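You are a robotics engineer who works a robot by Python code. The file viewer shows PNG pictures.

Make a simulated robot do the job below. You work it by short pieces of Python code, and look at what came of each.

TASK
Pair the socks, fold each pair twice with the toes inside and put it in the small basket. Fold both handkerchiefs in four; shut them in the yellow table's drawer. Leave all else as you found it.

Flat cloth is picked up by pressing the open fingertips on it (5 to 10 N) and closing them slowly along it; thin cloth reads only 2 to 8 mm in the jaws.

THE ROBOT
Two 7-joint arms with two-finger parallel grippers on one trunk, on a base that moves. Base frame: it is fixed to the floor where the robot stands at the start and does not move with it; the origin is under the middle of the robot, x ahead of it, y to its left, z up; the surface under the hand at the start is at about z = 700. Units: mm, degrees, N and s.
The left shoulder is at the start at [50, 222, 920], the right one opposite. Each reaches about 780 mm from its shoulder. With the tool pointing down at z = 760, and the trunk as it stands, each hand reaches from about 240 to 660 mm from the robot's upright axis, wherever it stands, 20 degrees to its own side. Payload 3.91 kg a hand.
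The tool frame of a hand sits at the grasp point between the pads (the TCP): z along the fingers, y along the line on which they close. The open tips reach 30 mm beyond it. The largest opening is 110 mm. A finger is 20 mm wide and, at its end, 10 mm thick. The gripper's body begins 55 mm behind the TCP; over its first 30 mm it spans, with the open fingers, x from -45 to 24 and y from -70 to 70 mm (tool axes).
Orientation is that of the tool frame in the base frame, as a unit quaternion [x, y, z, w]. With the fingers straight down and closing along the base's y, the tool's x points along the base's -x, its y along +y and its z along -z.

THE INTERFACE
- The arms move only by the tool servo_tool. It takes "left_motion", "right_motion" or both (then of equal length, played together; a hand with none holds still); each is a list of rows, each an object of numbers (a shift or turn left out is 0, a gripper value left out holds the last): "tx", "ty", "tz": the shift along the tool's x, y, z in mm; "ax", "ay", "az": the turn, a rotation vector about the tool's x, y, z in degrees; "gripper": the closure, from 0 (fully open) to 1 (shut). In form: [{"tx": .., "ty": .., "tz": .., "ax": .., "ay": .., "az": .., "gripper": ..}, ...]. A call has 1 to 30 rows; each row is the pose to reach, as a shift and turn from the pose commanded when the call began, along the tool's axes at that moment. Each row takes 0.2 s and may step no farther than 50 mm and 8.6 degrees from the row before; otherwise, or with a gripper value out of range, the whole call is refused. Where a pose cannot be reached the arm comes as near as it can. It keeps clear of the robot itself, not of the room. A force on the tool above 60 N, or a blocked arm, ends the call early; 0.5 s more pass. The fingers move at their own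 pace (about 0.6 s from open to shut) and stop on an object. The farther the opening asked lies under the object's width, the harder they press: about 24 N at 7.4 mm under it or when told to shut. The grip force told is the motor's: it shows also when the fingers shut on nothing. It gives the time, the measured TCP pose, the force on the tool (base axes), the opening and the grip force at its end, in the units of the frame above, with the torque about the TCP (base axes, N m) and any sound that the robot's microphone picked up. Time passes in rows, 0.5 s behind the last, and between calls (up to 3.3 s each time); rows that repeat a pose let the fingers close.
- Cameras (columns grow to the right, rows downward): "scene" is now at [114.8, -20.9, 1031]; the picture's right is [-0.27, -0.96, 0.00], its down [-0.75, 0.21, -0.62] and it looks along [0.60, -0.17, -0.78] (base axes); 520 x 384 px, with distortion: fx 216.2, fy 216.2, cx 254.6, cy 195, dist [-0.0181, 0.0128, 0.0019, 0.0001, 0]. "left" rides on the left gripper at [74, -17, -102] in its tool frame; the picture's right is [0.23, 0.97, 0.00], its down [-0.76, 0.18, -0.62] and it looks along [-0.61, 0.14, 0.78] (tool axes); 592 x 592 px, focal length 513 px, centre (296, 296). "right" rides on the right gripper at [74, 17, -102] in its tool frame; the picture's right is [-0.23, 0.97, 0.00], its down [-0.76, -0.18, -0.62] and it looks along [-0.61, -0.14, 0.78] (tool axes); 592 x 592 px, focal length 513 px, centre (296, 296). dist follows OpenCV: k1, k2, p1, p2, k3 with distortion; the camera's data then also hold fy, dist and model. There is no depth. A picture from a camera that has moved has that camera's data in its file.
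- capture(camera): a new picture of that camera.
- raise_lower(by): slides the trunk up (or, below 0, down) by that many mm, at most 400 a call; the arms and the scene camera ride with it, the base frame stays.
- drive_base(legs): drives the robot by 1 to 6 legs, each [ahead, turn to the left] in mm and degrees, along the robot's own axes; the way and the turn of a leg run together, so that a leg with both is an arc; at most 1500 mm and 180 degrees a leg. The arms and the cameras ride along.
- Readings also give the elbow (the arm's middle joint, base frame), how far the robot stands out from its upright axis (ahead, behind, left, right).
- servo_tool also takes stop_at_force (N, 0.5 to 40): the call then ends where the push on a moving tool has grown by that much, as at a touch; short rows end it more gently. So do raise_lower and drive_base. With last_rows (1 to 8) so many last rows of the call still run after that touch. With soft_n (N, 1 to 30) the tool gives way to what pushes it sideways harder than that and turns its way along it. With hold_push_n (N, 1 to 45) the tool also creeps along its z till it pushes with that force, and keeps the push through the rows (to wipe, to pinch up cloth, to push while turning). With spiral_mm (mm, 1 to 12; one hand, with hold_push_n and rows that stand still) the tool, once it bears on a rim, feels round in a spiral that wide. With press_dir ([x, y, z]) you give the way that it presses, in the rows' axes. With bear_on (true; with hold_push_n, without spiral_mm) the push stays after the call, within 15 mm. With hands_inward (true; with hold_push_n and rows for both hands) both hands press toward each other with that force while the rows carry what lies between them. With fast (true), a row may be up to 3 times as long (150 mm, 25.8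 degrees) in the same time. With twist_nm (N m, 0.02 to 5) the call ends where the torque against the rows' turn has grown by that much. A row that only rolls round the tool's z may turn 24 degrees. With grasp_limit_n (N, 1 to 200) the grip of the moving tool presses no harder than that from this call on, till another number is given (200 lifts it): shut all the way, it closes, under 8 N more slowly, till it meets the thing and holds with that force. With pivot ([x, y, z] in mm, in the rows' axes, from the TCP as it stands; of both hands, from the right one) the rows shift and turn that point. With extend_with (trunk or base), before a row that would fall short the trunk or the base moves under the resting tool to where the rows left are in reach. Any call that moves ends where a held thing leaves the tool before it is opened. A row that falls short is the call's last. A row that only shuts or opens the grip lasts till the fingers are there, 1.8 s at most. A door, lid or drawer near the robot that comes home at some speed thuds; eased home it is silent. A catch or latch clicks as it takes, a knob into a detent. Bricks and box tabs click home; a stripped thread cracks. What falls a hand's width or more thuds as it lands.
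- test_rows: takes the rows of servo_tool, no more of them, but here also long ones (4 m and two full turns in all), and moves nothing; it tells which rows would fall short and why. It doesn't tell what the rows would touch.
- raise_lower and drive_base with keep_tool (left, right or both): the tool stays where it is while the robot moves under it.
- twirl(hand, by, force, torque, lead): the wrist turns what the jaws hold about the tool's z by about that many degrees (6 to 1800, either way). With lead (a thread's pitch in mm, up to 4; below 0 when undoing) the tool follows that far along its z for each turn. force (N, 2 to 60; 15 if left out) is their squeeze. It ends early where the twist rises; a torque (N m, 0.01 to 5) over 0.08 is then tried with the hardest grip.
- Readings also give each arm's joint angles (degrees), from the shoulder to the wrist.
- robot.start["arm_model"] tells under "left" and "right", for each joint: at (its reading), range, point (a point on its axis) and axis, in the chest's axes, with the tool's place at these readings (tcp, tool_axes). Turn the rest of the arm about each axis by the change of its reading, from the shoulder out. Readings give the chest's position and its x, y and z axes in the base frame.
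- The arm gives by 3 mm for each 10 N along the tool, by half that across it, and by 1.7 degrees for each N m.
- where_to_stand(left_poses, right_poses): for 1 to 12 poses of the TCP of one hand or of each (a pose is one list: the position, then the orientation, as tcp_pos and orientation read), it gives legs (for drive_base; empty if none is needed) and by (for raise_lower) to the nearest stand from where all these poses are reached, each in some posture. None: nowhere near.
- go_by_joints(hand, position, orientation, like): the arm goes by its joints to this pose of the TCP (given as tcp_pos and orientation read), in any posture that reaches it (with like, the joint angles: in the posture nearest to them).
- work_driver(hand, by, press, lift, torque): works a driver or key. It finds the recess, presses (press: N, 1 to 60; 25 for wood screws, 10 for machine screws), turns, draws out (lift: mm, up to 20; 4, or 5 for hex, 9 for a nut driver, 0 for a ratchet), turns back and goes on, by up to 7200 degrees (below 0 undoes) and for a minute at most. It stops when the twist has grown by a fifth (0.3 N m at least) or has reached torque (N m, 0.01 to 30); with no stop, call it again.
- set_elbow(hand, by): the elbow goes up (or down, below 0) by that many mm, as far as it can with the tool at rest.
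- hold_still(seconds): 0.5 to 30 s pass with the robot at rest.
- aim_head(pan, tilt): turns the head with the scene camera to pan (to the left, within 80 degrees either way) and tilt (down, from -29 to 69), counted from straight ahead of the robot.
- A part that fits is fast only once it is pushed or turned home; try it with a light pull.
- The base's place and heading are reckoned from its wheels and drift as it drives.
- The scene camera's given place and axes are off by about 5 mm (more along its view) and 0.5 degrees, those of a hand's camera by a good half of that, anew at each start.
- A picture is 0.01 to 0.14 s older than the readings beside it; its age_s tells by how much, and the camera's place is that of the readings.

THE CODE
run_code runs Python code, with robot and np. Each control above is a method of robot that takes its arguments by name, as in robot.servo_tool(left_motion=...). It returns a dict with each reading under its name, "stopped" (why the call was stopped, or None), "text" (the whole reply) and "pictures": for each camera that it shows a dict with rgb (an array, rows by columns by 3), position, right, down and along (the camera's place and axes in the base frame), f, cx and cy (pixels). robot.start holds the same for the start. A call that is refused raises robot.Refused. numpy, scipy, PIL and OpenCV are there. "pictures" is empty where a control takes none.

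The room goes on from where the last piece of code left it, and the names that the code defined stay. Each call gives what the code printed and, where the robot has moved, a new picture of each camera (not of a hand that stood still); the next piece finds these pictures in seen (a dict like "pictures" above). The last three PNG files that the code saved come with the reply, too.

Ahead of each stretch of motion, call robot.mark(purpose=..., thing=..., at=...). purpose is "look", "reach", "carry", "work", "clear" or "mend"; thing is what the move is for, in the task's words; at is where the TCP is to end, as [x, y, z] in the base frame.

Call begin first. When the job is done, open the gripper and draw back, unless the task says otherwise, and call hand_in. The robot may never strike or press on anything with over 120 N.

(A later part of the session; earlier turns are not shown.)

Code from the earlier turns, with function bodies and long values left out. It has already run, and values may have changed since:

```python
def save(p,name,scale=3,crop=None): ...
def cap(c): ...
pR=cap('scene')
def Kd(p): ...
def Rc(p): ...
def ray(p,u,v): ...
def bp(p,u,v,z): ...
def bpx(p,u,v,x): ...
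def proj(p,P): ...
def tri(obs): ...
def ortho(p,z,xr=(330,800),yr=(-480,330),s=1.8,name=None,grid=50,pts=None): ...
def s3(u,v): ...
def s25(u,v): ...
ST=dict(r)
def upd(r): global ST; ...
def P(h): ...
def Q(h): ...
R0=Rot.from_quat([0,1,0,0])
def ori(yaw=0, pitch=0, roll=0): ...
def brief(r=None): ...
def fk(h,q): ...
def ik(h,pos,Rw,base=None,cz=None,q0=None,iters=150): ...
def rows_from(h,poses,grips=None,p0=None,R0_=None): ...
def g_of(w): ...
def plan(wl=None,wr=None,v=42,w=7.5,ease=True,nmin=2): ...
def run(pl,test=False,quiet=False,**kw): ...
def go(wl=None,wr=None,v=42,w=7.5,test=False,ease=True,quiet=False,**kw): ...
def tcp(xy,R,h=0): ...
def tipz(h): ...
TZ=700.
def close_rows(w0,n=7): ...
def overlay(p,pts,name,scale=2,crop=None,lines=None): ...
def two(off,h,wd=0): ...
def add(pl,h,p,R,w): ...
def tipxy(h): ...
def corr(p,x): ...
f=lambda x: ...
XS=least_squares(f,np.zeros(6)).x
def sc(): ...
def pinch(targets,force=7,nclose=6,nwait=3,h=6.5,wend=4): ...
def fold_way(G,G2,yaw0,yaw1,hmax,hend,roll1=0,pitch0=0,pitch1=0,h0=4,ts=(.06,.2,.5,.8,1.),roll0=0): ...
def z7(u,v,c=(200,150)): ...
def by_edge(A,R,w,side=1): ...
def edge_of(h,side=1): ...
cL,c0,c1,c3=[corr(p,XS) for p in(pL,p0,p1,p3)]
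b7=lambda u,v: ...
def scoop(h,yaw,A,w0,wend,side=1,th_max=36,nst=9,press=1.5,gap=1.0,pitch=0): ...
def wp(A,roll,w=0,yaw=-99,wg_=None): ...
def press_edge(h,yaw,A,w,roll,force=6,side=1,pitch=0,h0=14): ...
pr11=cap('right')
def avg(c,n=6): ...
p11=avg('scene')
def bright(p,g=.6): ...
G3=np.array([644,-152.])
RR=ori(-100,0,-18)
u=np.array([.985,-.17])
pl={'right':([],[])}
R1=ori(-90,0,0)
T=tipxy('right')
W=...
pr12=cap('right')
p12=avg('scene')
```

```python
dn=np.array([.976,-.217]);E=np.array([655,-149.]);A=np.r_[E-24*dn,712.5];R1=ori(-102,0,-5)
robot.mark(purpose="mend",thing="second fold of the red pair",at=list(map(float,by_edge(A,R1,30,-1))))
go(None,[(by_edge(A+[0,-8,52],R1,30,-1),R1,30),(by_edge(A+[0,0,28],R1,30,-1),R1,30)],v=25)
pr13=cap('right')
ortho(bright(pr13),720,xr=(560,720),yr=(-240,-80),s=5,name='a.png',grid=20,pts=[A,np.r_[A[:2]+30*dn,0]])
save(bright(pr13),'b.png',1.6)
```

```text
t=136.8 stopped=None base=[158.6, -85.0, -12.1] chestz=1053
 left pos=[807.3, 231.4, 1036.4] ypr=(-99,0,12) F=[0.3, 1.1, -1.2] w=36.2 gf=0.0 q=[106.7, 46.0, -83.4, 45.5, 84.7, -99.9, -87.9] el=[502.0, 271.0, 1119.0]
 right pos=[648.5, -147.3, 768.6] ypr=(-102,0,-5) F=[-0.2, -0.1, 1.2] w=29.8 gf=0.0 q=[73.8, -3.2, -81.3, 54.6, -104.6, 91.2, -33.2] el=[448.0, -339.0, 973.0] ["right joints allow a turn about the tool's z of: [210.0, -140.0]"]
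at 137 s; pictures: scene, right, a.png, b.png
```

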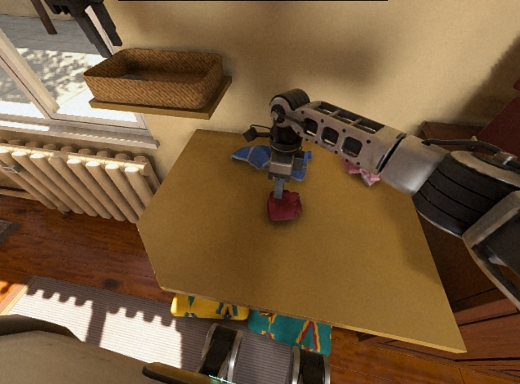

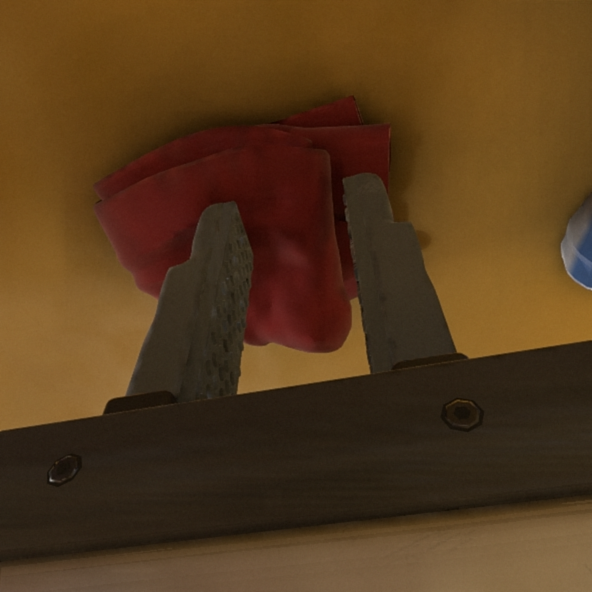

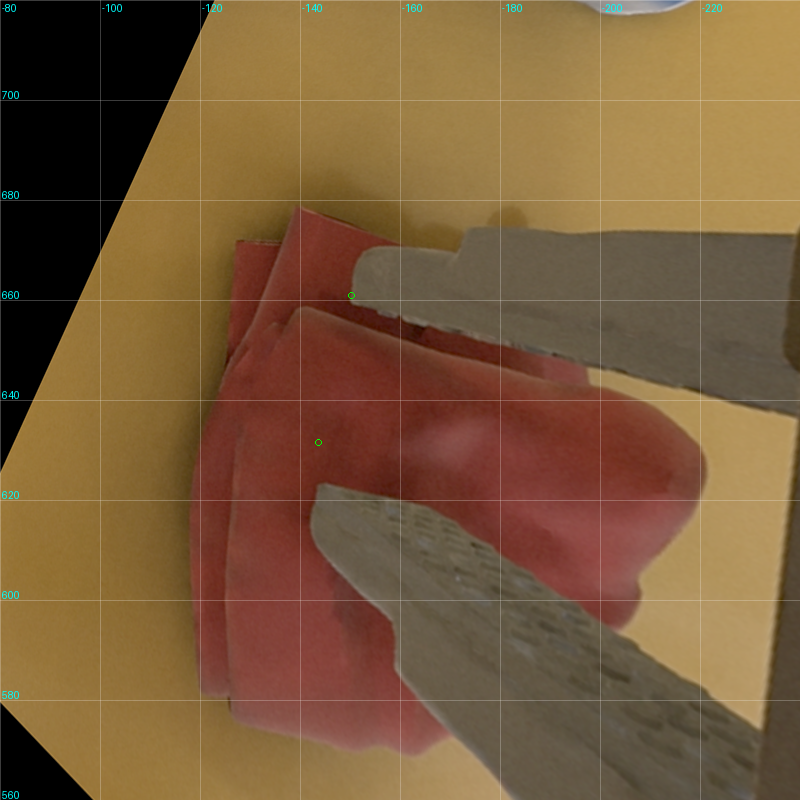

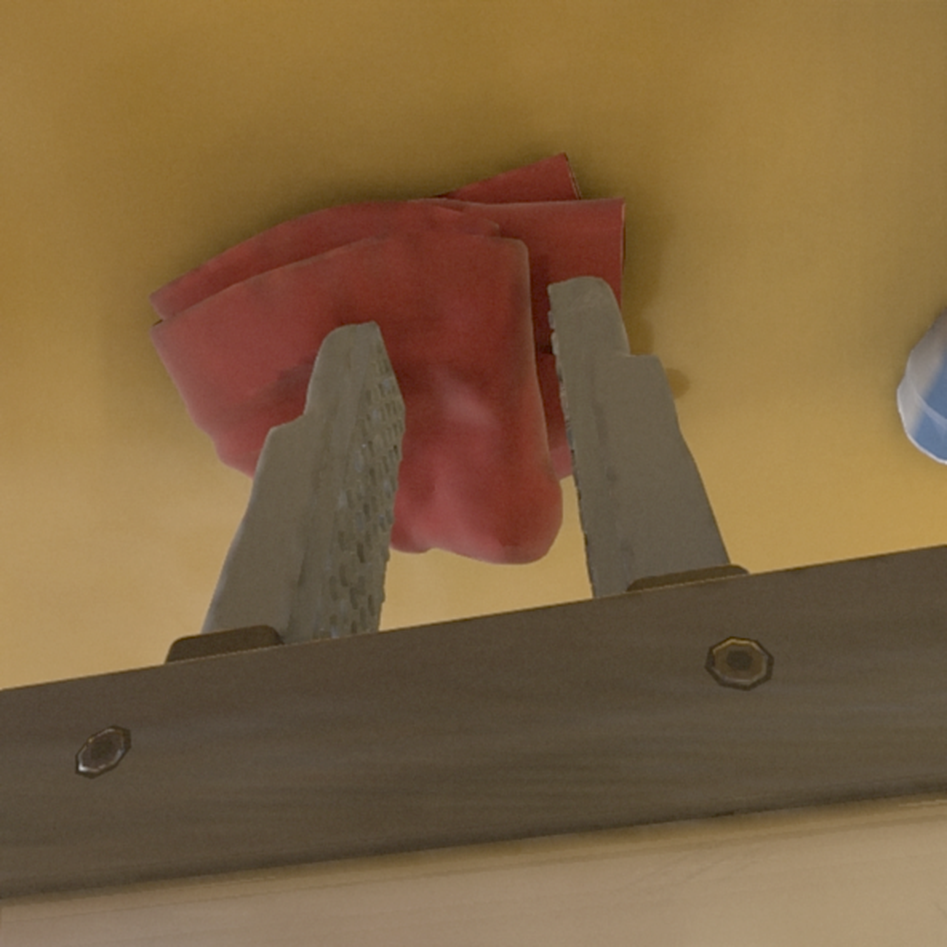

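```python
A=np.r_[E-27*dn,712.5]
press_edge('right',-102,A,33,4,force=5,side=-1)
A=edge_of('right',-1)
if ST['right_force'][2]<3: A[2]-=1
r,RR=scoop('right',-102,A,33,13,side=-1,nst=6,gap=8.0,press=1.2)
print(edge_of('right',-1),edge_of('right',1))
save(bright(cap('right')),'b.png',1.6)
```

```text
t=138.5 stopped=None base=[158.6, -85.0, -12.1] chestz=1053
 left pos=[807.2, 231.4, 1036.4] ypr=(-99,0,12) F=[0.3, 1.2, -0.9] w=36.2 gf=0.1 q=[106.7, 46.0, -83.4, 45.5, 84.7, -99.9, -87.9] el=[502.0, 271.0, 1119.0]
 right pos=[647.2, -147.0, 745.1] ypr=(-102,-0,-4) F=[0.4, -0.9, 2.3] w=32.6 gf=0.0 q=[71.6, -3.0, -82.7, 54.4, -106.2, 88.1, -33.2] el=[444.0, -339.0, 962.0] ["right joints allow a turn about the tool's z of: [210.0, -140.0]"]
edges [ 629.2 -143.1  716.3] [ 661.  -149.9  714. ]
Traceback (most recent call last):
  File "code54", line 6, in <module>
    r,RR=scoop('right',-102,A,33,13,side=-1,nst=6,gap=8.0,press=1.2)
         ~~~~~^^^^^^^^^^^^^^^^^^^^^^^^^^^^^^^^^^^^^^^^^^^^^^^^^^^^^^
  File "code37", line 10, in scoop
    return run(pl),R
           ~~~^^^^
  File "code7", line 50, in run
    r=upd(robot.servo_tool(**{h+'_motion':rows_from(h,pl[h][0][k:k+ch],pl[h][1][k:k+ch]) for h in pl},**kw));k+=ch
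          ~~~~~~~~~~~~~~~~^^^^^^^^^^^^^^^^^^^^^^^^^^^^^^^^^^^^^^^^^^^^^^^^^^^^^^^^^^^^^^^^^^^^^^^^^^^^^^^^^
Refused: row 1 steps farther than a row can; nothing moved
at 139 s; pictures: scene, right
```

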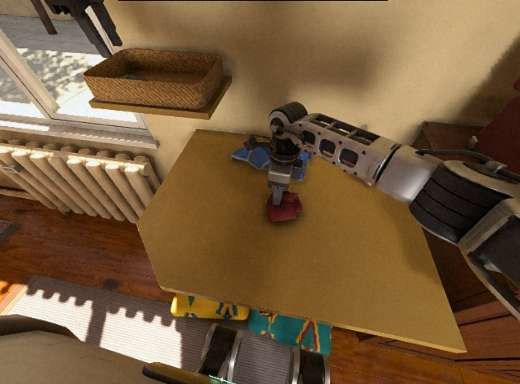

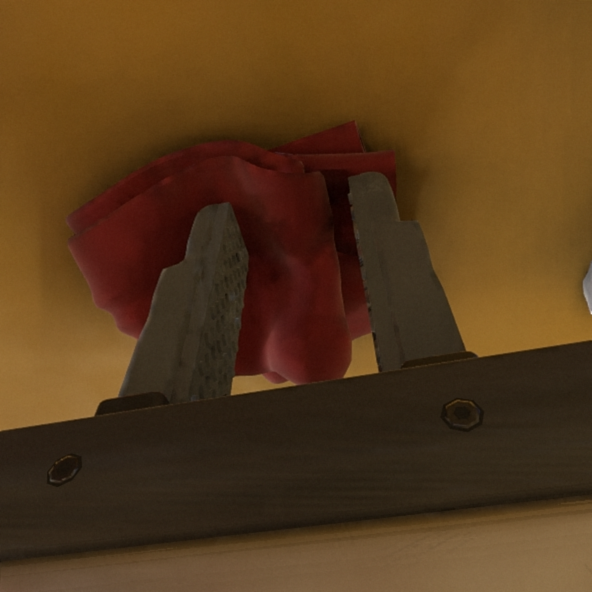

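```python
def ypr(h):
    e=(Q(h)*R0.inv()).as_euler('ZYX',degrees=True);return e[0],-e[1],e[2]
def scoop(h,yaw,A,w0,wend,side=1,th_max=36,nst=9,press=1.5,gap=1.0,pitch=0):
    A=np.array(A,float);pl={h:([],[])};hh=A[2]-TZ-gap+1.5;th=side*ypr(h)[2]
    ws=np.geomspace(w0+10,wend+10,nst+1)[1:]-10
    for w in ws:
        th=min(th_max,th+6,np.degrees(np.arcsin(min(1,hh/(w+10)))));R=ori(yaw,pitch,side*th)
        add(pl,h,by_edge(A-[0,0,press],R,w,side),R,w)
    for i in range(3): add(pl,h,by_edge(A-[0,0,press-.3*i],R,wend-2-i*.5,side),R,0)
    add(pl,h,pl[h][0][-1][0],R,0)
    return run(pl),R
A=edge_of('right',-1);A[2]=714.8
r,RR=scoop('right',-102,A,33,13,side=-1,nst=6,gap=8.0,press=1.2,th_max=14)
print(edge_of('right',-1),edge_of('right',1))
save(bright(cap('right')),'b.png',1.6)
```

```text
t=140.6 stopped=None base=[158.6, -85.0, -12.1] chestz=1053
 left pos=[807.2, 231.4, 1036.4] ypr=(-99,0,12) F=[1.1, 2.1, -1.7] w=36.2 gf=0.0 q=[106.7, 46.0, -83.4, 45.5, 84.7, -99.9, -87.9] el=[502.0, 271.0, 1119.0]
 right pos=[641.3, -145.4, 742.3] ypr=(-102,-0,-14) F=[2.7, 0.0, 2.5] w=7.4 gf=8.7 q=[71.7, -8.6, -80.8, 40.6, -100.4, 93.1, -41.6] el=[446.0, -311.0, 964.0] ["right joints allow a turn about the tool's z of: [210.0, -130.0]"]
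[ 630.74283119 -143.15804089  714.06509596] [ 637.7711131  -144.6441138   712.28890883]
at 141 s; pictures: scene, right, b.png
```

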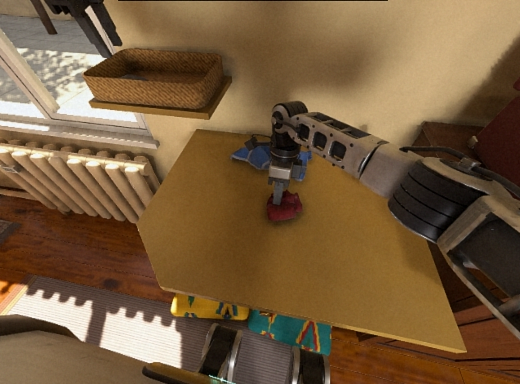

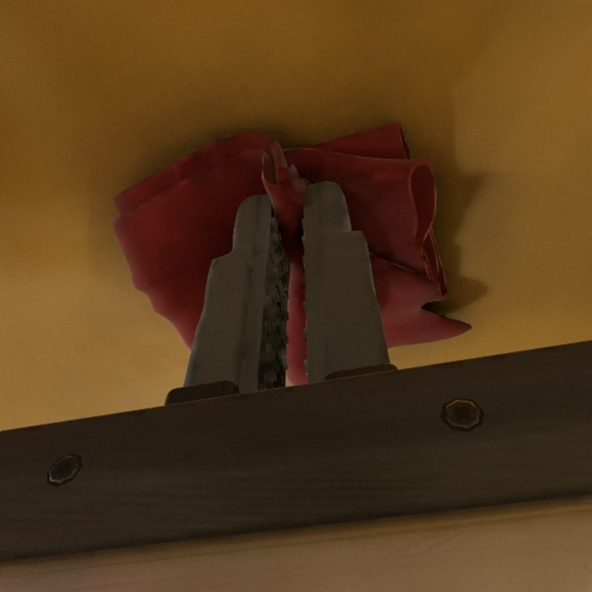

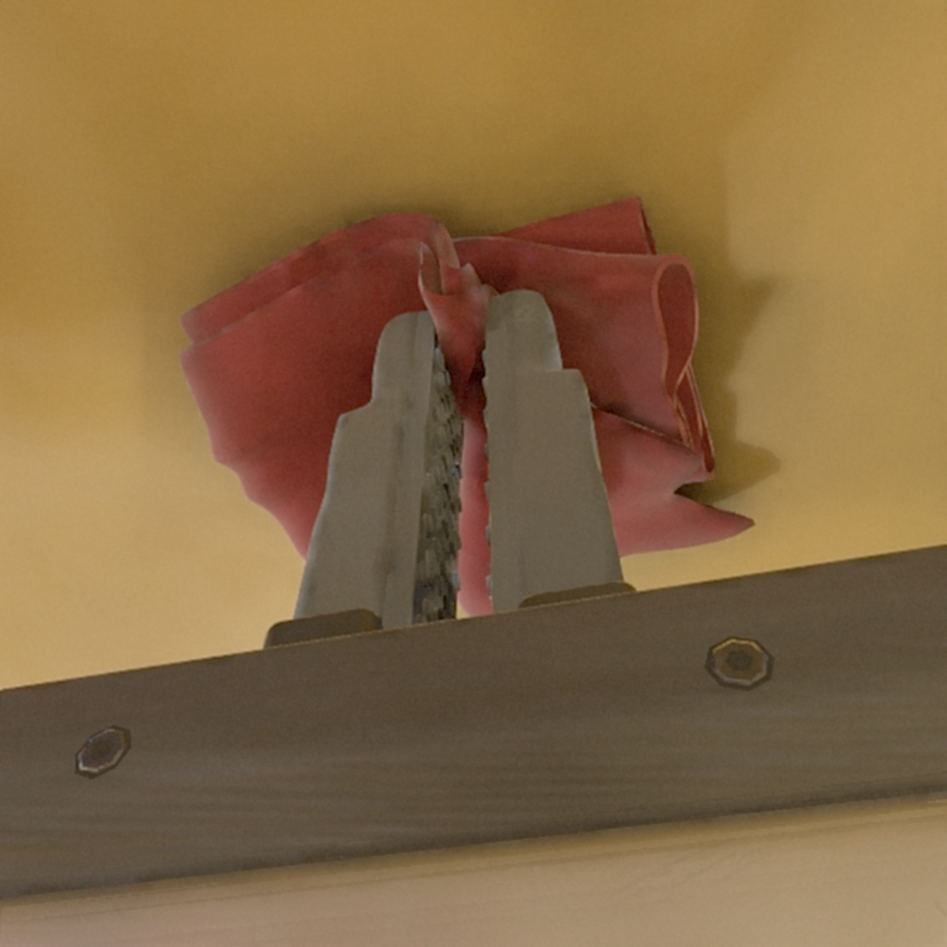

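```python
G=tipxy('right');G2=np.array([508,-138.])
W=fold_way(G,G2,-102,-74,70,16,roll0=-14,roll1=12,h0=14)
R1=ori(-72,0,14);W.append((tcp([462,-132],R1,12),R1,0))
go(None,W,v=16,w=6)
pr13=cap('right');p13=avg('scene')
ortho(bright(pr13),712,xr=(430,680),yr=(-240,-60),s=4,name='a.png',grid=20)
ortho(bright(p13),712,xr=(430,680),yr=(-240,-60),s=4,name='b.png',grid=20)
```

```text
t=144.5 stopped=None base=[158.6, -85.0, -12.1] chestz=1053
 left pos=[807.3, 231.4, 1036.3] ypr=(-99,0,11) F=[1.2, 2.2, -1.7] w=36.2 gf=0.0 q=[106.7, 46.0, -83.4, 45.5, 84.7, -99.9, -87.9] el=[502.0, 271.0, 1119.0]
 right pos=[454.2, -134.8, 740.8] ypr=(-72,0,14) F=[1.9, -1.8, 2.1] w=7.0 gf=8.2 q=[65.6, 17.1, -96.1, 120.3, -130.1, 86.9, -15.5] el=[404.0, -437.0, 931.0] ["right joints allow a turn about the tool's z of: [220.0, -200.0]"]
at 145 s; pictures: scene, right, a.png, b.png
```

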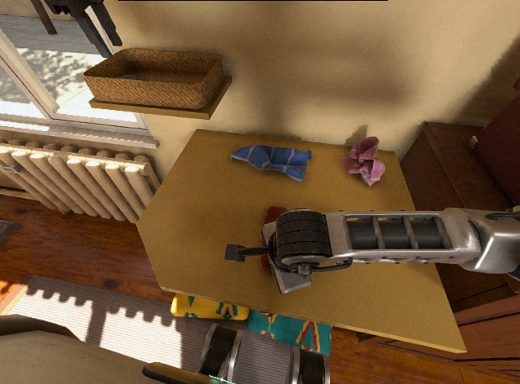

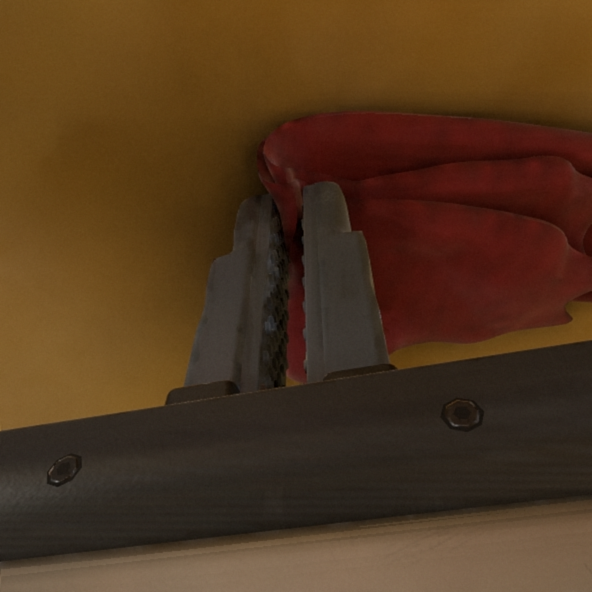

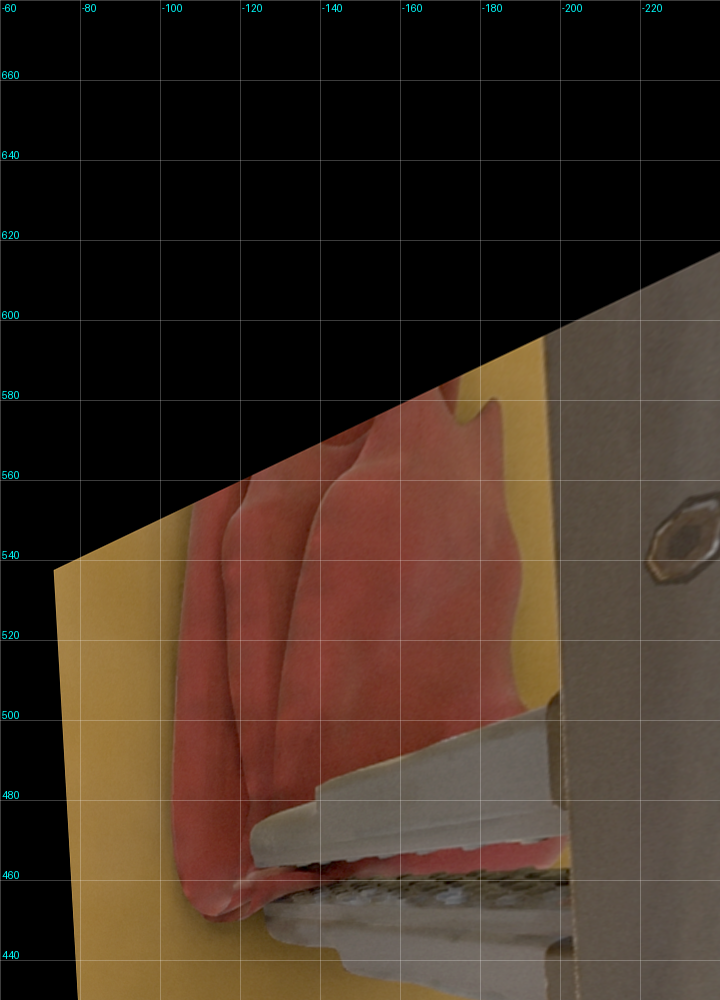

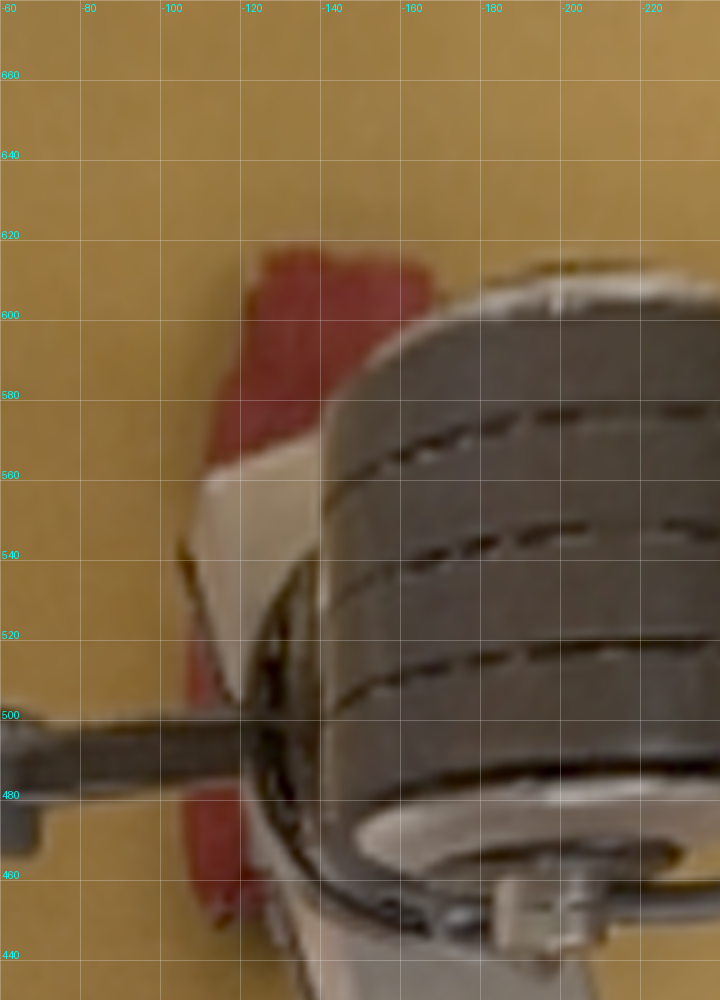

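```python
G=tipxy('right');G2=np.array([606,-139.])
robot.mark(purpose="work",thing="second fold of the red pair",at=[606,-139,756])
go(None,fold_way(G,G2,-72,-100,84,27,roll0=14,roll1=-16,h0=12),v=16,w=6)
pr13=cap('right');p13=avg('scene')
ortho(bright(pr13),716,xr=(480,680),yr=(-240,-60),s=4,name='a.png',grid=20)
ortho(bright(p13),716,xr=(480,680),yr=(-240,-60),s=4,name='b.png',grid=20)
```

```text
t=148.0 stopped=None base=[158.6, -85.0, -12.1] chestz=1053
 left pos=[807.2, 231.4, 1036.4] ypr=(-99,0,12) F=[0.3, 1.3, -1.4] w=36.2 gf=0.1 q=[106.7, 46.0, -83.4, 45.5, 84.7, -99.9, -87.9] el=[502.0, 271.0, 1119.0]
 right pos=[614.3, -140.0, 755.9] ypr=(-100,0,-16) F=[0.1, -0.8, 0.2] w=7.0 gf=8.0 q=[71.7, -4.3, -81.3, 52.1, -97.6, 96.1, -36.5] el=[445.0, -333.0, 963.0] ["right joints allow a turn about the tool's z of: [210.0, -130.0]"]
at 148 s; pictures: scene, right, a.png, b.png
```

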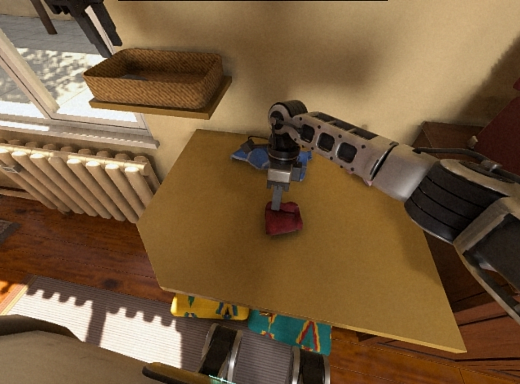

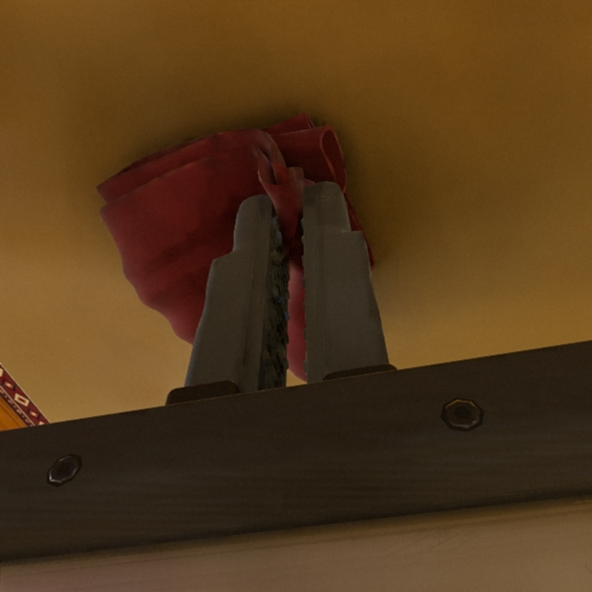

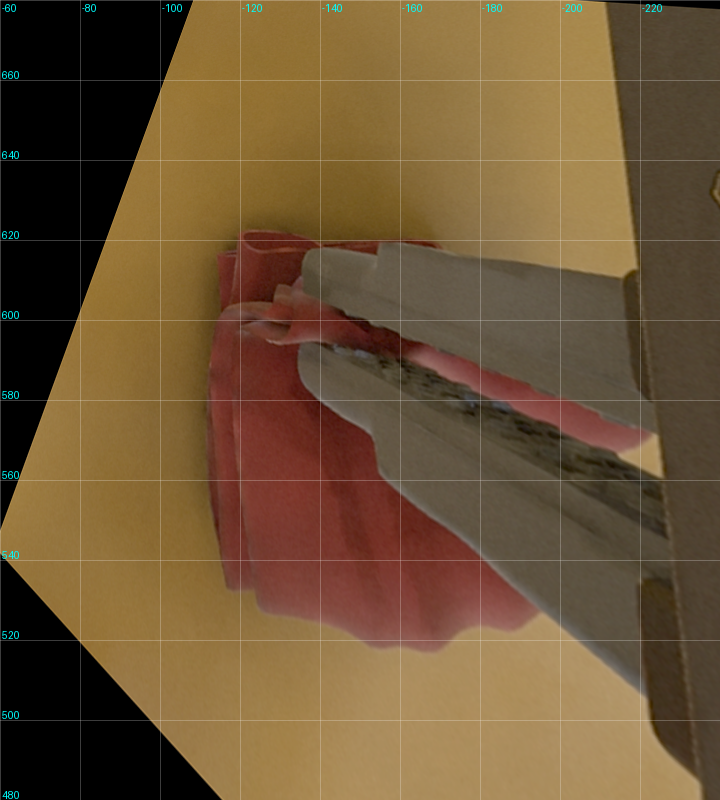

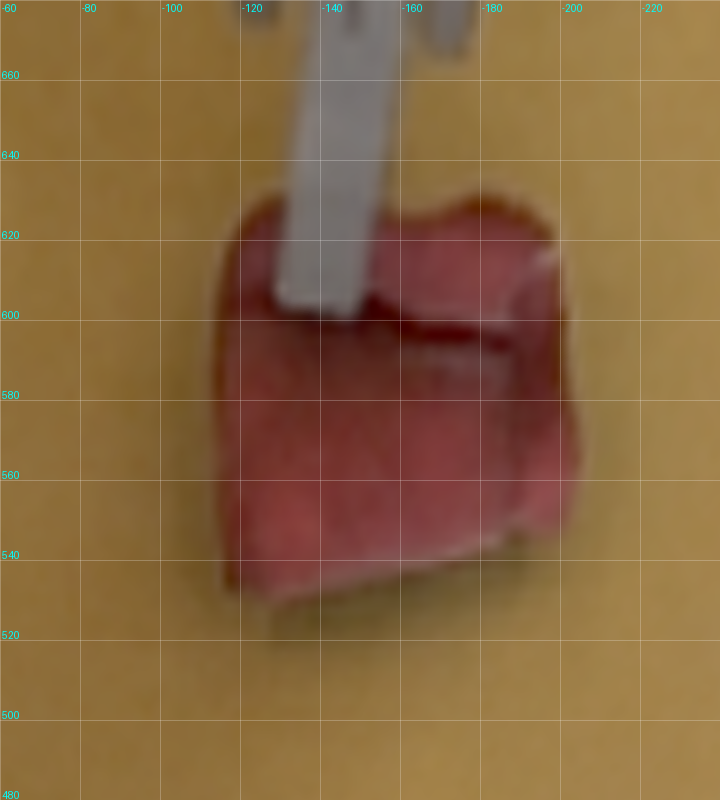

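```python
u=np.array([.985,-.17]);G3=G2.copy()
robot.mark(purpose="clear",thing="red pair",at=[580,-200,820])
pl={'right':([],[])}
for d,hh,ro,w in(((3,0),25,-15,14),((9,-1),25,-13,24),((15,-6),26,-11,30),((22,-18),28,-9,30),((30,-28),31,-7,30),((34,-34),42,-4,30),((26,-38),62,-1,44),((5,-42),78,0,64)):
    R1=ori(-100,0,ro);add(pl,'right',tcp(G3+d,R1,hh),R1,w)
R1=ori(-96,-6,0);add(pl,'right',tcp([585,-186],R1,86),R1,80)
R1=ori(-92,-11,0);add(pl,'right',tcp([575,-188],R1,88),R1,80)
run(pl)
pr12=cap('right');p12=avg('scene')
ortho(bright(pr12),718,xr=(480,680),yr=(-240,-60),s=4,name='a.png',grid=20)
ortho(bright(p12),718,xr=(480,680),yr=(-240,-60),s=4,name='b.png',grid=20)
```

```text
t=150.4 stopped=None base=[158.6, -85.0, -12.1] chestz=1053
 left pos=[807.2, 231.3, 1036.4] ypr=(-99,0,11) F=[0.7, 0.7, -0.8] w=36.2 gf=0.1 q=[106.7, 45.9, -83.3, 45.4, 84.7, -99.9, -87.9] el=[502.0, 271.0, 1119.0]
 right pos=[574.1, -193.6, 819.5] ypr=(-92,-11,0) F=[0.5, 0.1, 0.6] w=80.2 gf=0.1 q=[71.4, 22.1, -75.4, 95.9, -101.2, 88.9, -29.0] el=[406.0, -463.0, 967.0] ["right joints allow a turn about the tool's z of: [210.0, -140.0]"]
at 150 s; pictures: scene, right, a.png, b.png
```

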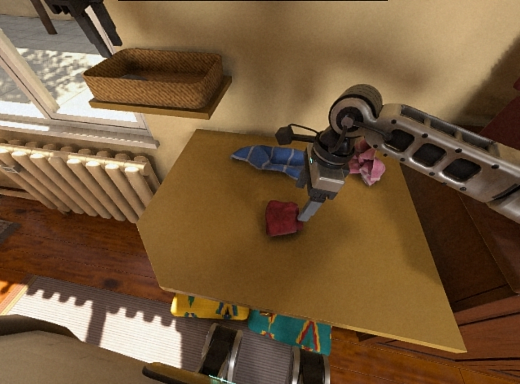

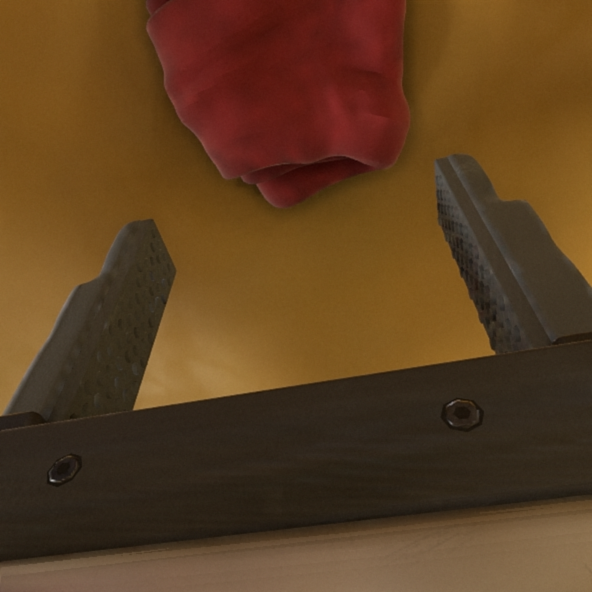

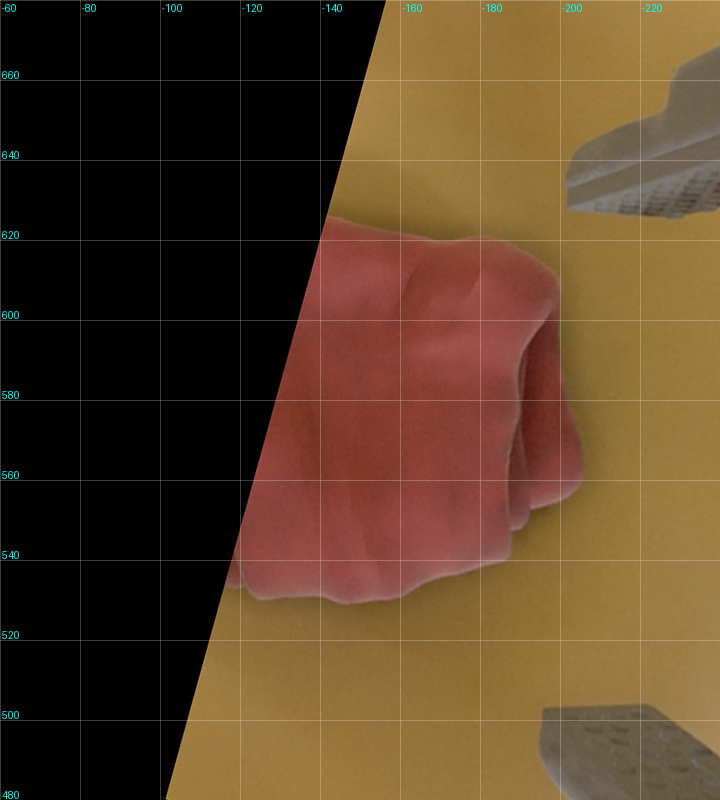

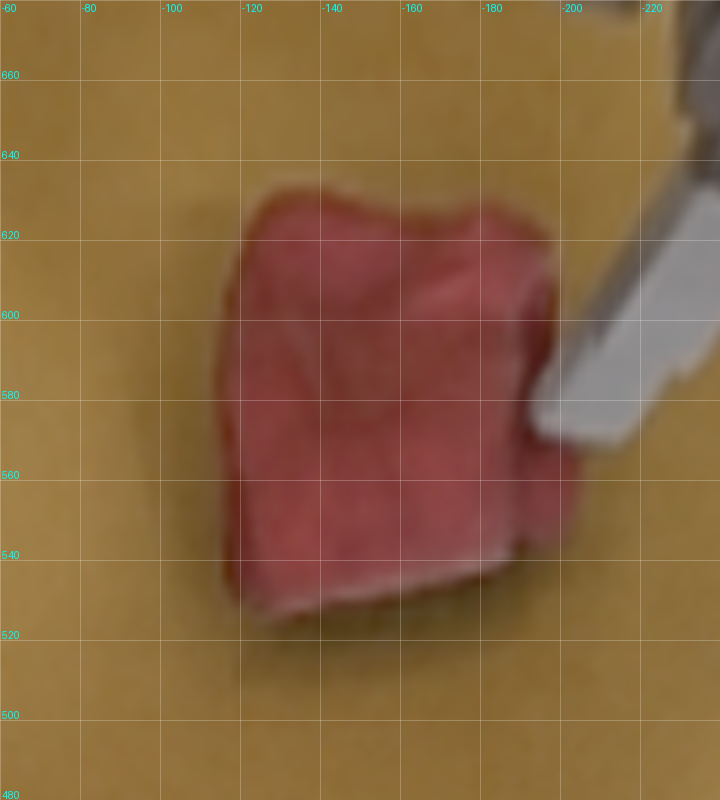

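```python
cR=corr(pR,XS)
print('gram base back-left',bp(c3,*s3(1262,382),823),bp(c3,*s3(1400,503),823),'front-left',bp(c1,*s3(1440,467),823))
print('top back-left',tri([(c3,*s3(1362,228)),(cR,*s25(606,354))]))
for z in (935,950,965): print(z,bp(cR,*s25(765,390),z),bp(c3,*s3(1560,380),z))
RP=ori(-25,15,0)
print(ik('right',[560,-370,880],RP))
```

```text
gram base back-left [ 725.09842858 -633.30312729  823.        ] [ 559.21078395 -638.48126955  823.        ] front-left [ 415.48137871 -586.18641224  823.        ]
top back-left (array([ 732.6369298 , -636.14801516,  954.0929118 ]), [array([-0.4,  0.1]), array([ 0.2, -0.1])])
935 [ 464.5590177  -657.87208449  935.        ] [ 549.13837418 -641.76618337  935.        ]
950 [ 426.10068941 -594.6735183   950.        ] [ 529.33900744 -606.37681037  950.        ]
965 [ 387.64236112 -531.4749521   965.        ] [ 509.5396407  -570.98743738  965.        ]
(array([  83.,   48.,  -79.,  113., -107.,   93., -104.]), 0.0, 0.0, array([ 323., -562., 1031.]))
at 150 s; pictures: none, as the robot has not moved
```

```python
dn=np.array([.978,.208]);E=np.array([533,-154.]);A=np.r_[E+38*dn,716.];RL=ori(-78,0,10)
robot.mark(purpose="reach",thing="folded red pair",at=list(map(float,by_edge(A,RL,54))))
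wl=[([680,170,1035],ori(-95,0,11),54),([590,-40,900],ori(-85,0,10),54),(by_edge(A+[0,5,70],RL,54),RL,54),(by_edge(A+[0,0,26],RL,54),RL,54)]
wr=[([560,-290,850],ori(-66,0,0),50),([570,-385,880],ori(-32,13,0),40),([578,-392,880],ori(-27,15,0),40),([580,-394,880],RP,40)]
go(wl,wr)
ortho(bright(cap('left')),720,xr=(480,680),yr=(-240,-60),s=4,name='a.png',grid=20,pts=[A,A-np.r_[53*dn,0]])
pk1=cap('right')
```

```text
t=154.2 stopped=None base=[158.6, -85.0, -12.1] chestz=1051
 left pos=[540.0, -153.0, 765.1] ypr=(-78,-0,10) F=[0.5, 0.8, 0.1] w=54.2 gf=0.1 q=[81.0, 16.0, -99.4, 104.6, 69.2, -85.3, 25.4] el=[548.0, 121.0, 1002.0]
 right pos=[581.2, -393.7, 879.7] ypr=(-25,15,-0) F=[-1.7, 0.1, -0.6] w=40.2 gf=0.0 q=[82.8, 48.4, -78.4, 107.1, -107.0, 92.4, -110.6] el=[324.0, -564.0, 1028.0] ["left joints allow a turn about the tool's z of: [200.0, -170.0]", "right joints allow a turn about the tool's z of: [290.0, -60.0]"]
at 154 s; pictures: scene, right, left, a.png
```

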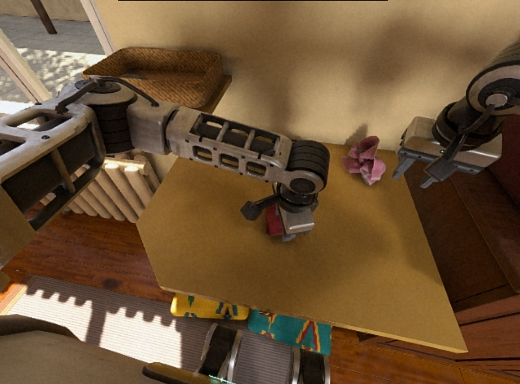

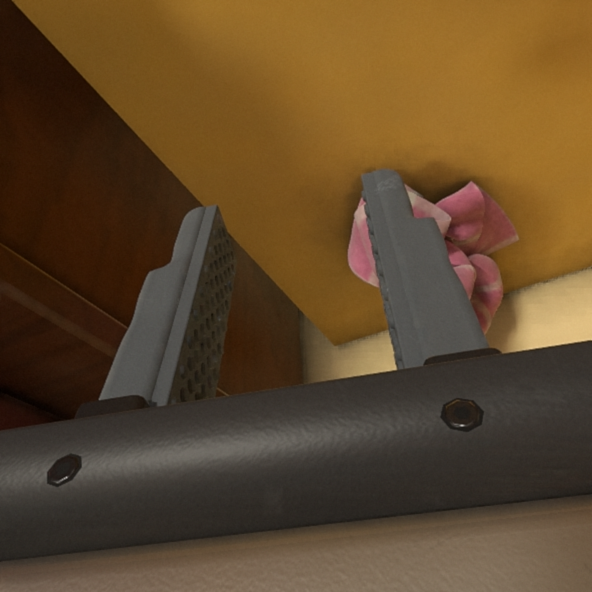

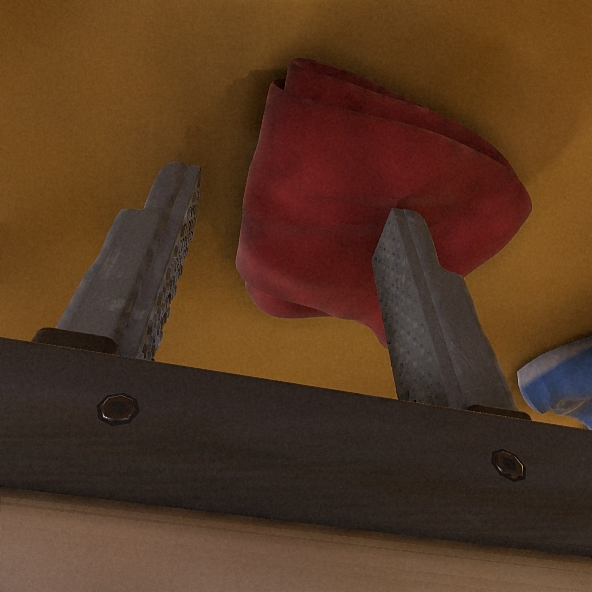

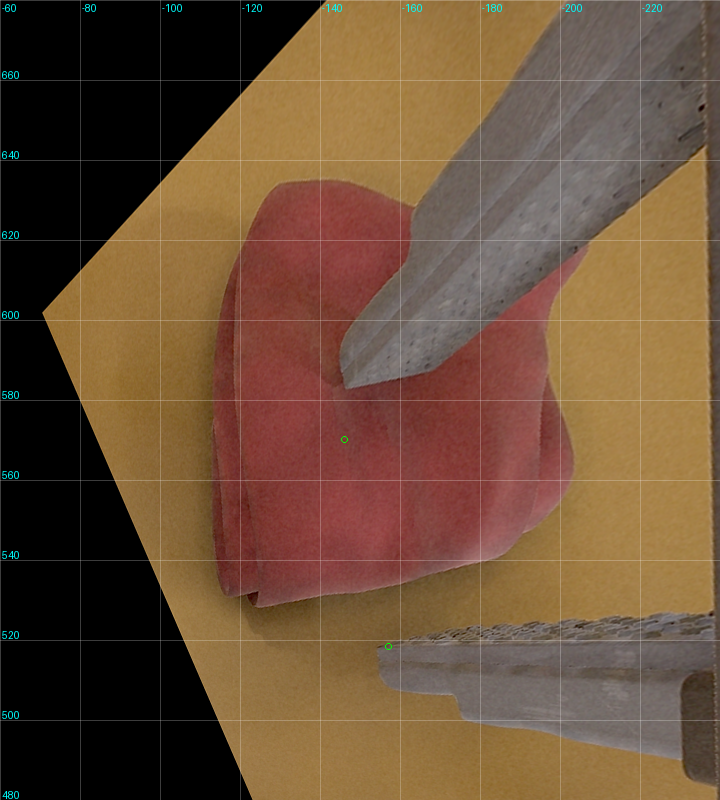

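```python
A=np.array([574,-153,715.])
press_edge('left',-78,A,54,10,force=6)
A=edge_of('left')
if ST['left_force'][2]<3.5: A[2]-=1.5
r,RL=scoop('left',-78,A,54,19)
print(edge_of('left'),edge_of('left',-1));save(bright(cap('left')),'a.png',1.5)
```

```text
t=155.9 stopped=None base=[158.6, -85.0, -12.1] chestz=1050
 left pos=[543.0, -159.6, 738.2] ypr=(-78,-0,10) F=[-0.5, 2.2, 4.8] w=54.2 gf=0.3 q=[78.1, 14.3, -101.0, 100.8, 66.3, -82.9, 24.6] el=[545.0, 113.0, 986.0]
 right pos=[580.8, -393.5, 879.7] ypr=(-25,15,-0) F=[-1.8, 0.0, -0.5] w=40.2 gf=0.1 q=[82.7, 48.4, -78.4, 107.1, -107.0, 92.4, -110.5] el=[324.0, -564.0, 1028.0] ["left joints allow a turn about the tool's z of: [200.0, -180.0]"]
edges [ 574.3 -152.9  713.5] [ 522.1 -164.   703.8]
t=158.6 stopped=None base=[158.6, -85.0, -12.1] chestz=1050
 left pos=[552.3, -158.1, 736.6] ypr=(-78,0,29) F=[-1.5, -0.6, 8.4] w=12.8 gf=22.7 q=[79.3, 9.3, -108.2, 104.2, 50.5, -90.0, 36.4] el=[544.0, 87.0, 989.0]
 right pos=[580.7, -393.6, 880.0] ypr=(-25,15,-0) F=[-1.0, 0.6, -0.4] w=40.2 gf=0.1 q=[82.7, 48.4, -78.4, 107.1, -107.0, 92.4, -110.5] el=[324.0, -564.0, 1028.0] ["left joints allow a turn about the tool's z of: [230.0, -190.0]"]
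[ 571.87477203 -154.04609608  713.33298122] [ 560.88621749 -156.38892175  707.20086599]
at 159 s; pictures: scene, left, a.png
```

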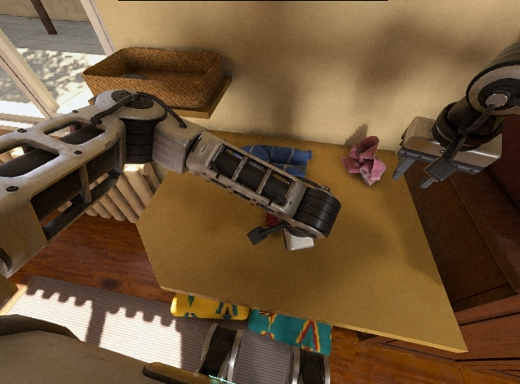

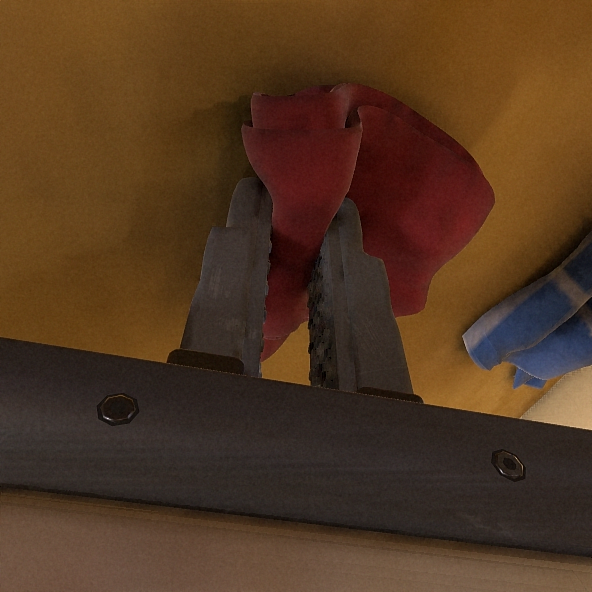

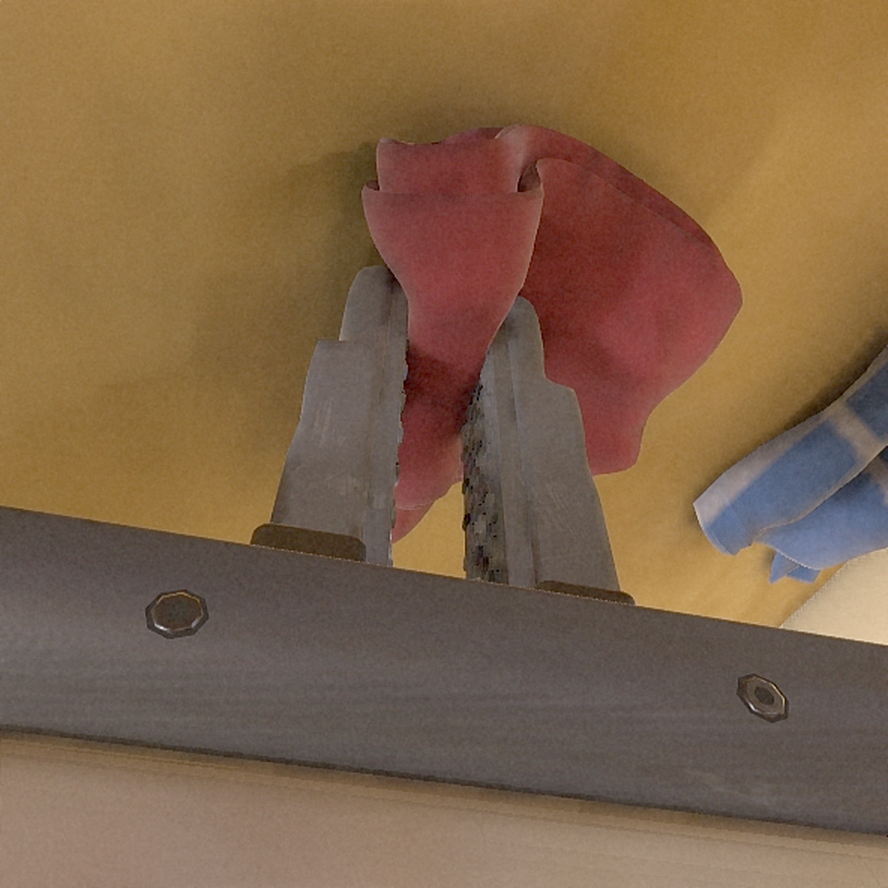

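```python
A0=edge_of('left');wg=12
robot.mark(purpose="carry",thing="folded red pair to the small basket",at=list(map(float,by_edge([845,116,924],ori(-99,0,22),wg))))
W=[(by_edge(A0+[6,2,40],RL,wg),RL,0),wp([610,-70,900],30,yaw=-85),wp([670,40,1050],31,yaw=-93),wp([740,90,1090],33),wp([860,108,1083],36),wp([912,106,1040],36),wp([914,106,1003],36)]
go(W,v=36);print(edge_of('left'))
save(bright(avg('scene',3)),'a.png',7,crop=(70,0,240,130))
```

```text
t=163.6 stopped=None base=[158.6, -85.0, -12.1] chestz=1052
 left pos=[893.2, 112.2, 1016.9] ypr=(-99,-0,36) F=[1.9, 0.6, 0.1] w=11.8 gf=20.5 q=[100.7, 38.4, -84.7, 52.5, 78.4, -70.6, -71.7] el=[525.0, 235.0, 1100.0]
 right pos=[581.4, -393.5, 880.0] ypr=(-25,15,-0) F=[-0.9, 0.6, -0.2] w=40.2 gf=0.1 q=[82.6, 48.4, -78.5, 107.0, -107.1, 92.2, -110.5] el=[324.0, -564.0, 1029.0] ["left joints allow a turn about the tool's z of: [100.0, -240.0]"]
[915.21027666 108.92455298 995.93266426]
at 164 s; pictures: scene, left, a.png
```

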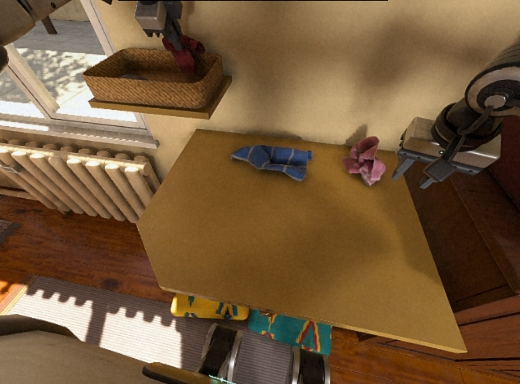

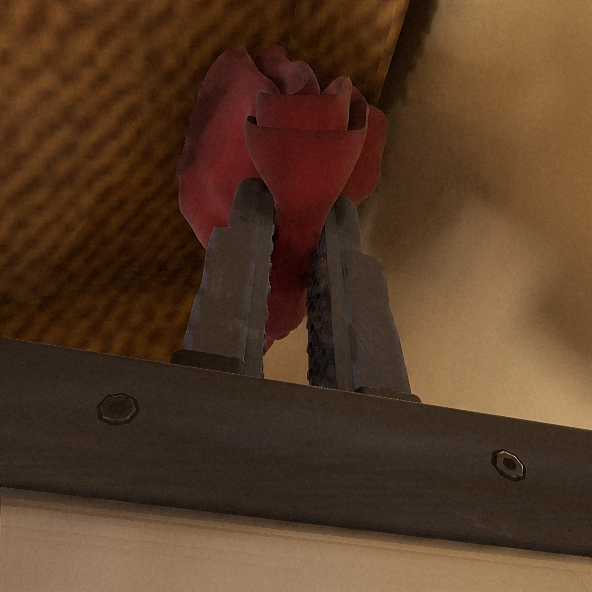

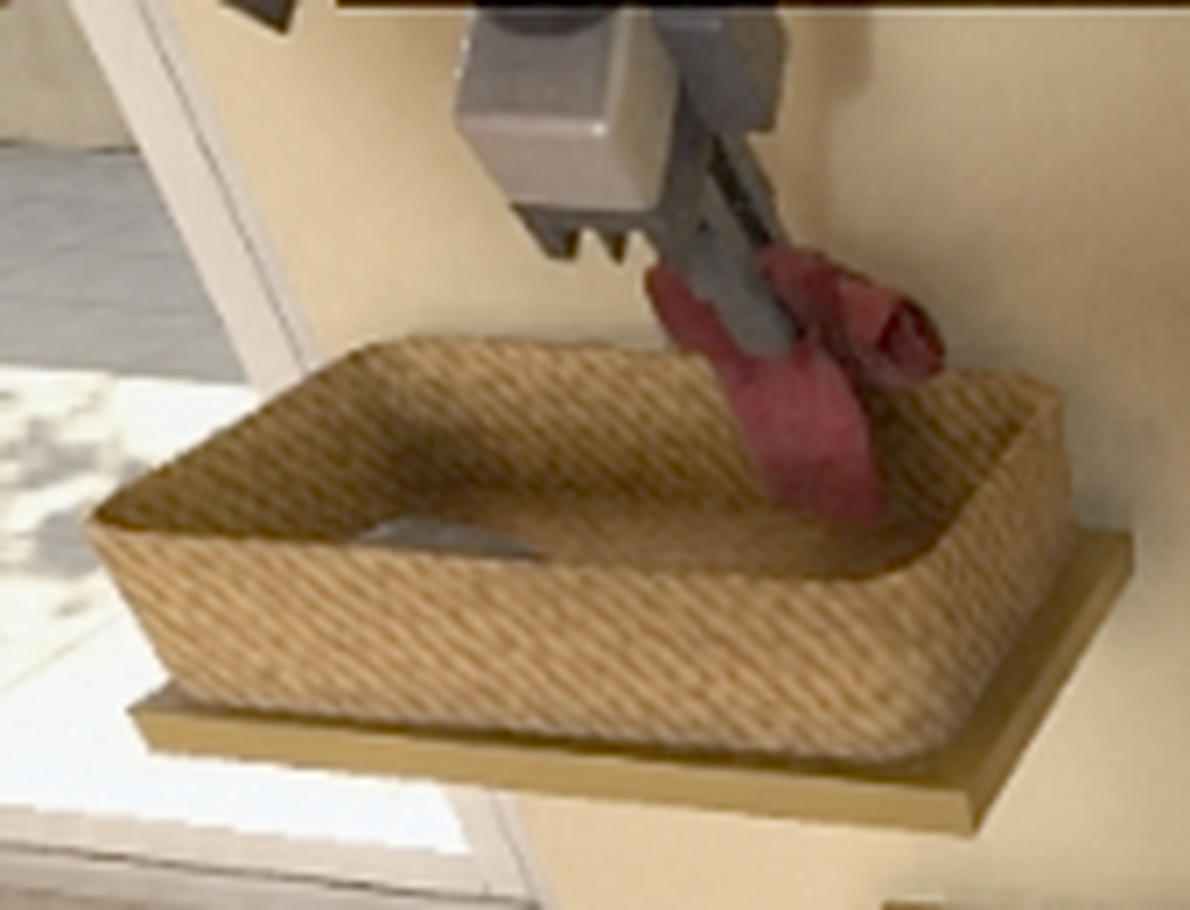

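```python
W=[wp([912,108,975],35),wp([890,111,967],33),wp([866,114,950],29),wp([852,116,932],24),wp([849,116,922],22)]
go(W,v=14);print(edge_of('left'))
save(bright(cap('left')),'c.png',1.0)
robot.mark(purpose="clear",thing="folded red pair in the small basket",at=[830,130,1060])
pl={'left':([],[])}
for A_,ro,w in(([852,116,922],22,19),([854,116,923],22,25),([849,116,933],20,26),([842,117,947],18,26),([836,118,968],16,26),([836,125,995],15,40),([845,145,1020],15,60),([858,170,1040],16,80)):
    add(pl,'left',*wp(A_,ro,w))
run(pl)
p9=cap('left');ortho(bright(p9),918,xr=(740,990),yr=(20,330),s=3.4,name='a.png',grid=20)
save(bright(avg('scene',3)),'b.png',7,crop=(70,0,240,130))
```

```text
t=167.0 stopped=None base=[158.6, -85.0, -12.1] chestz=1052
 left pos=[832.2, 118.6, 949.4] ypr=(-99,0,22) F=[1.1, 1.1, 2.8] w=11.8 gf=20.5 q=[95.7, 45.5, -85.1, 66.1, 81.3, -79.4, -66.5] el=[512.0, 267.0, 1076.0]
 right pos=[581.2, -393.6, 880.2] ypr=(-25,15,-0) F=[-1.1, 0.4, -0.3] w=40.2 gf=0.2 q=[82.6, 48.4, -78.5, 107.1, -107.1, 92.2, -110.5] el=[324.0, -564.0, 1029.0] ["left joints allow a turn about the tool's z of: [100.0, -240.0]"]
[848.76022983 115.84097952 923.84698464]
t=169.3 stopped=None base=[158.6, -85.0, -12.1] chestz=1053
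 left pos=[811.6, 177.2, 1056.7] ypr=(-99,0,16) F=[-0.8, -0.3, -2.2] w=80.2 gf=0.1 q=[108.2, 43.8, -83.3, 52.2, 85.6, -97.6, -78.9] el=[506.0, 262.0, 1126.0]
 right pos=[581.3, -393.6, 880.0] ypr=(-25,15,-0) F=[-1.0, 0.5, 0.0] w=40.2 gf=0.1 q=[82.5, 48.4, -78.5, 107.1, -107.2, 92.2, -110.5] el=[324.0, -564.0, 1029.0] ["left joints allow a turn about the tool's z of: [90.0, -250.0]"]
at 169 s; pictures: scene, left, c.png, a.png, b.png
```

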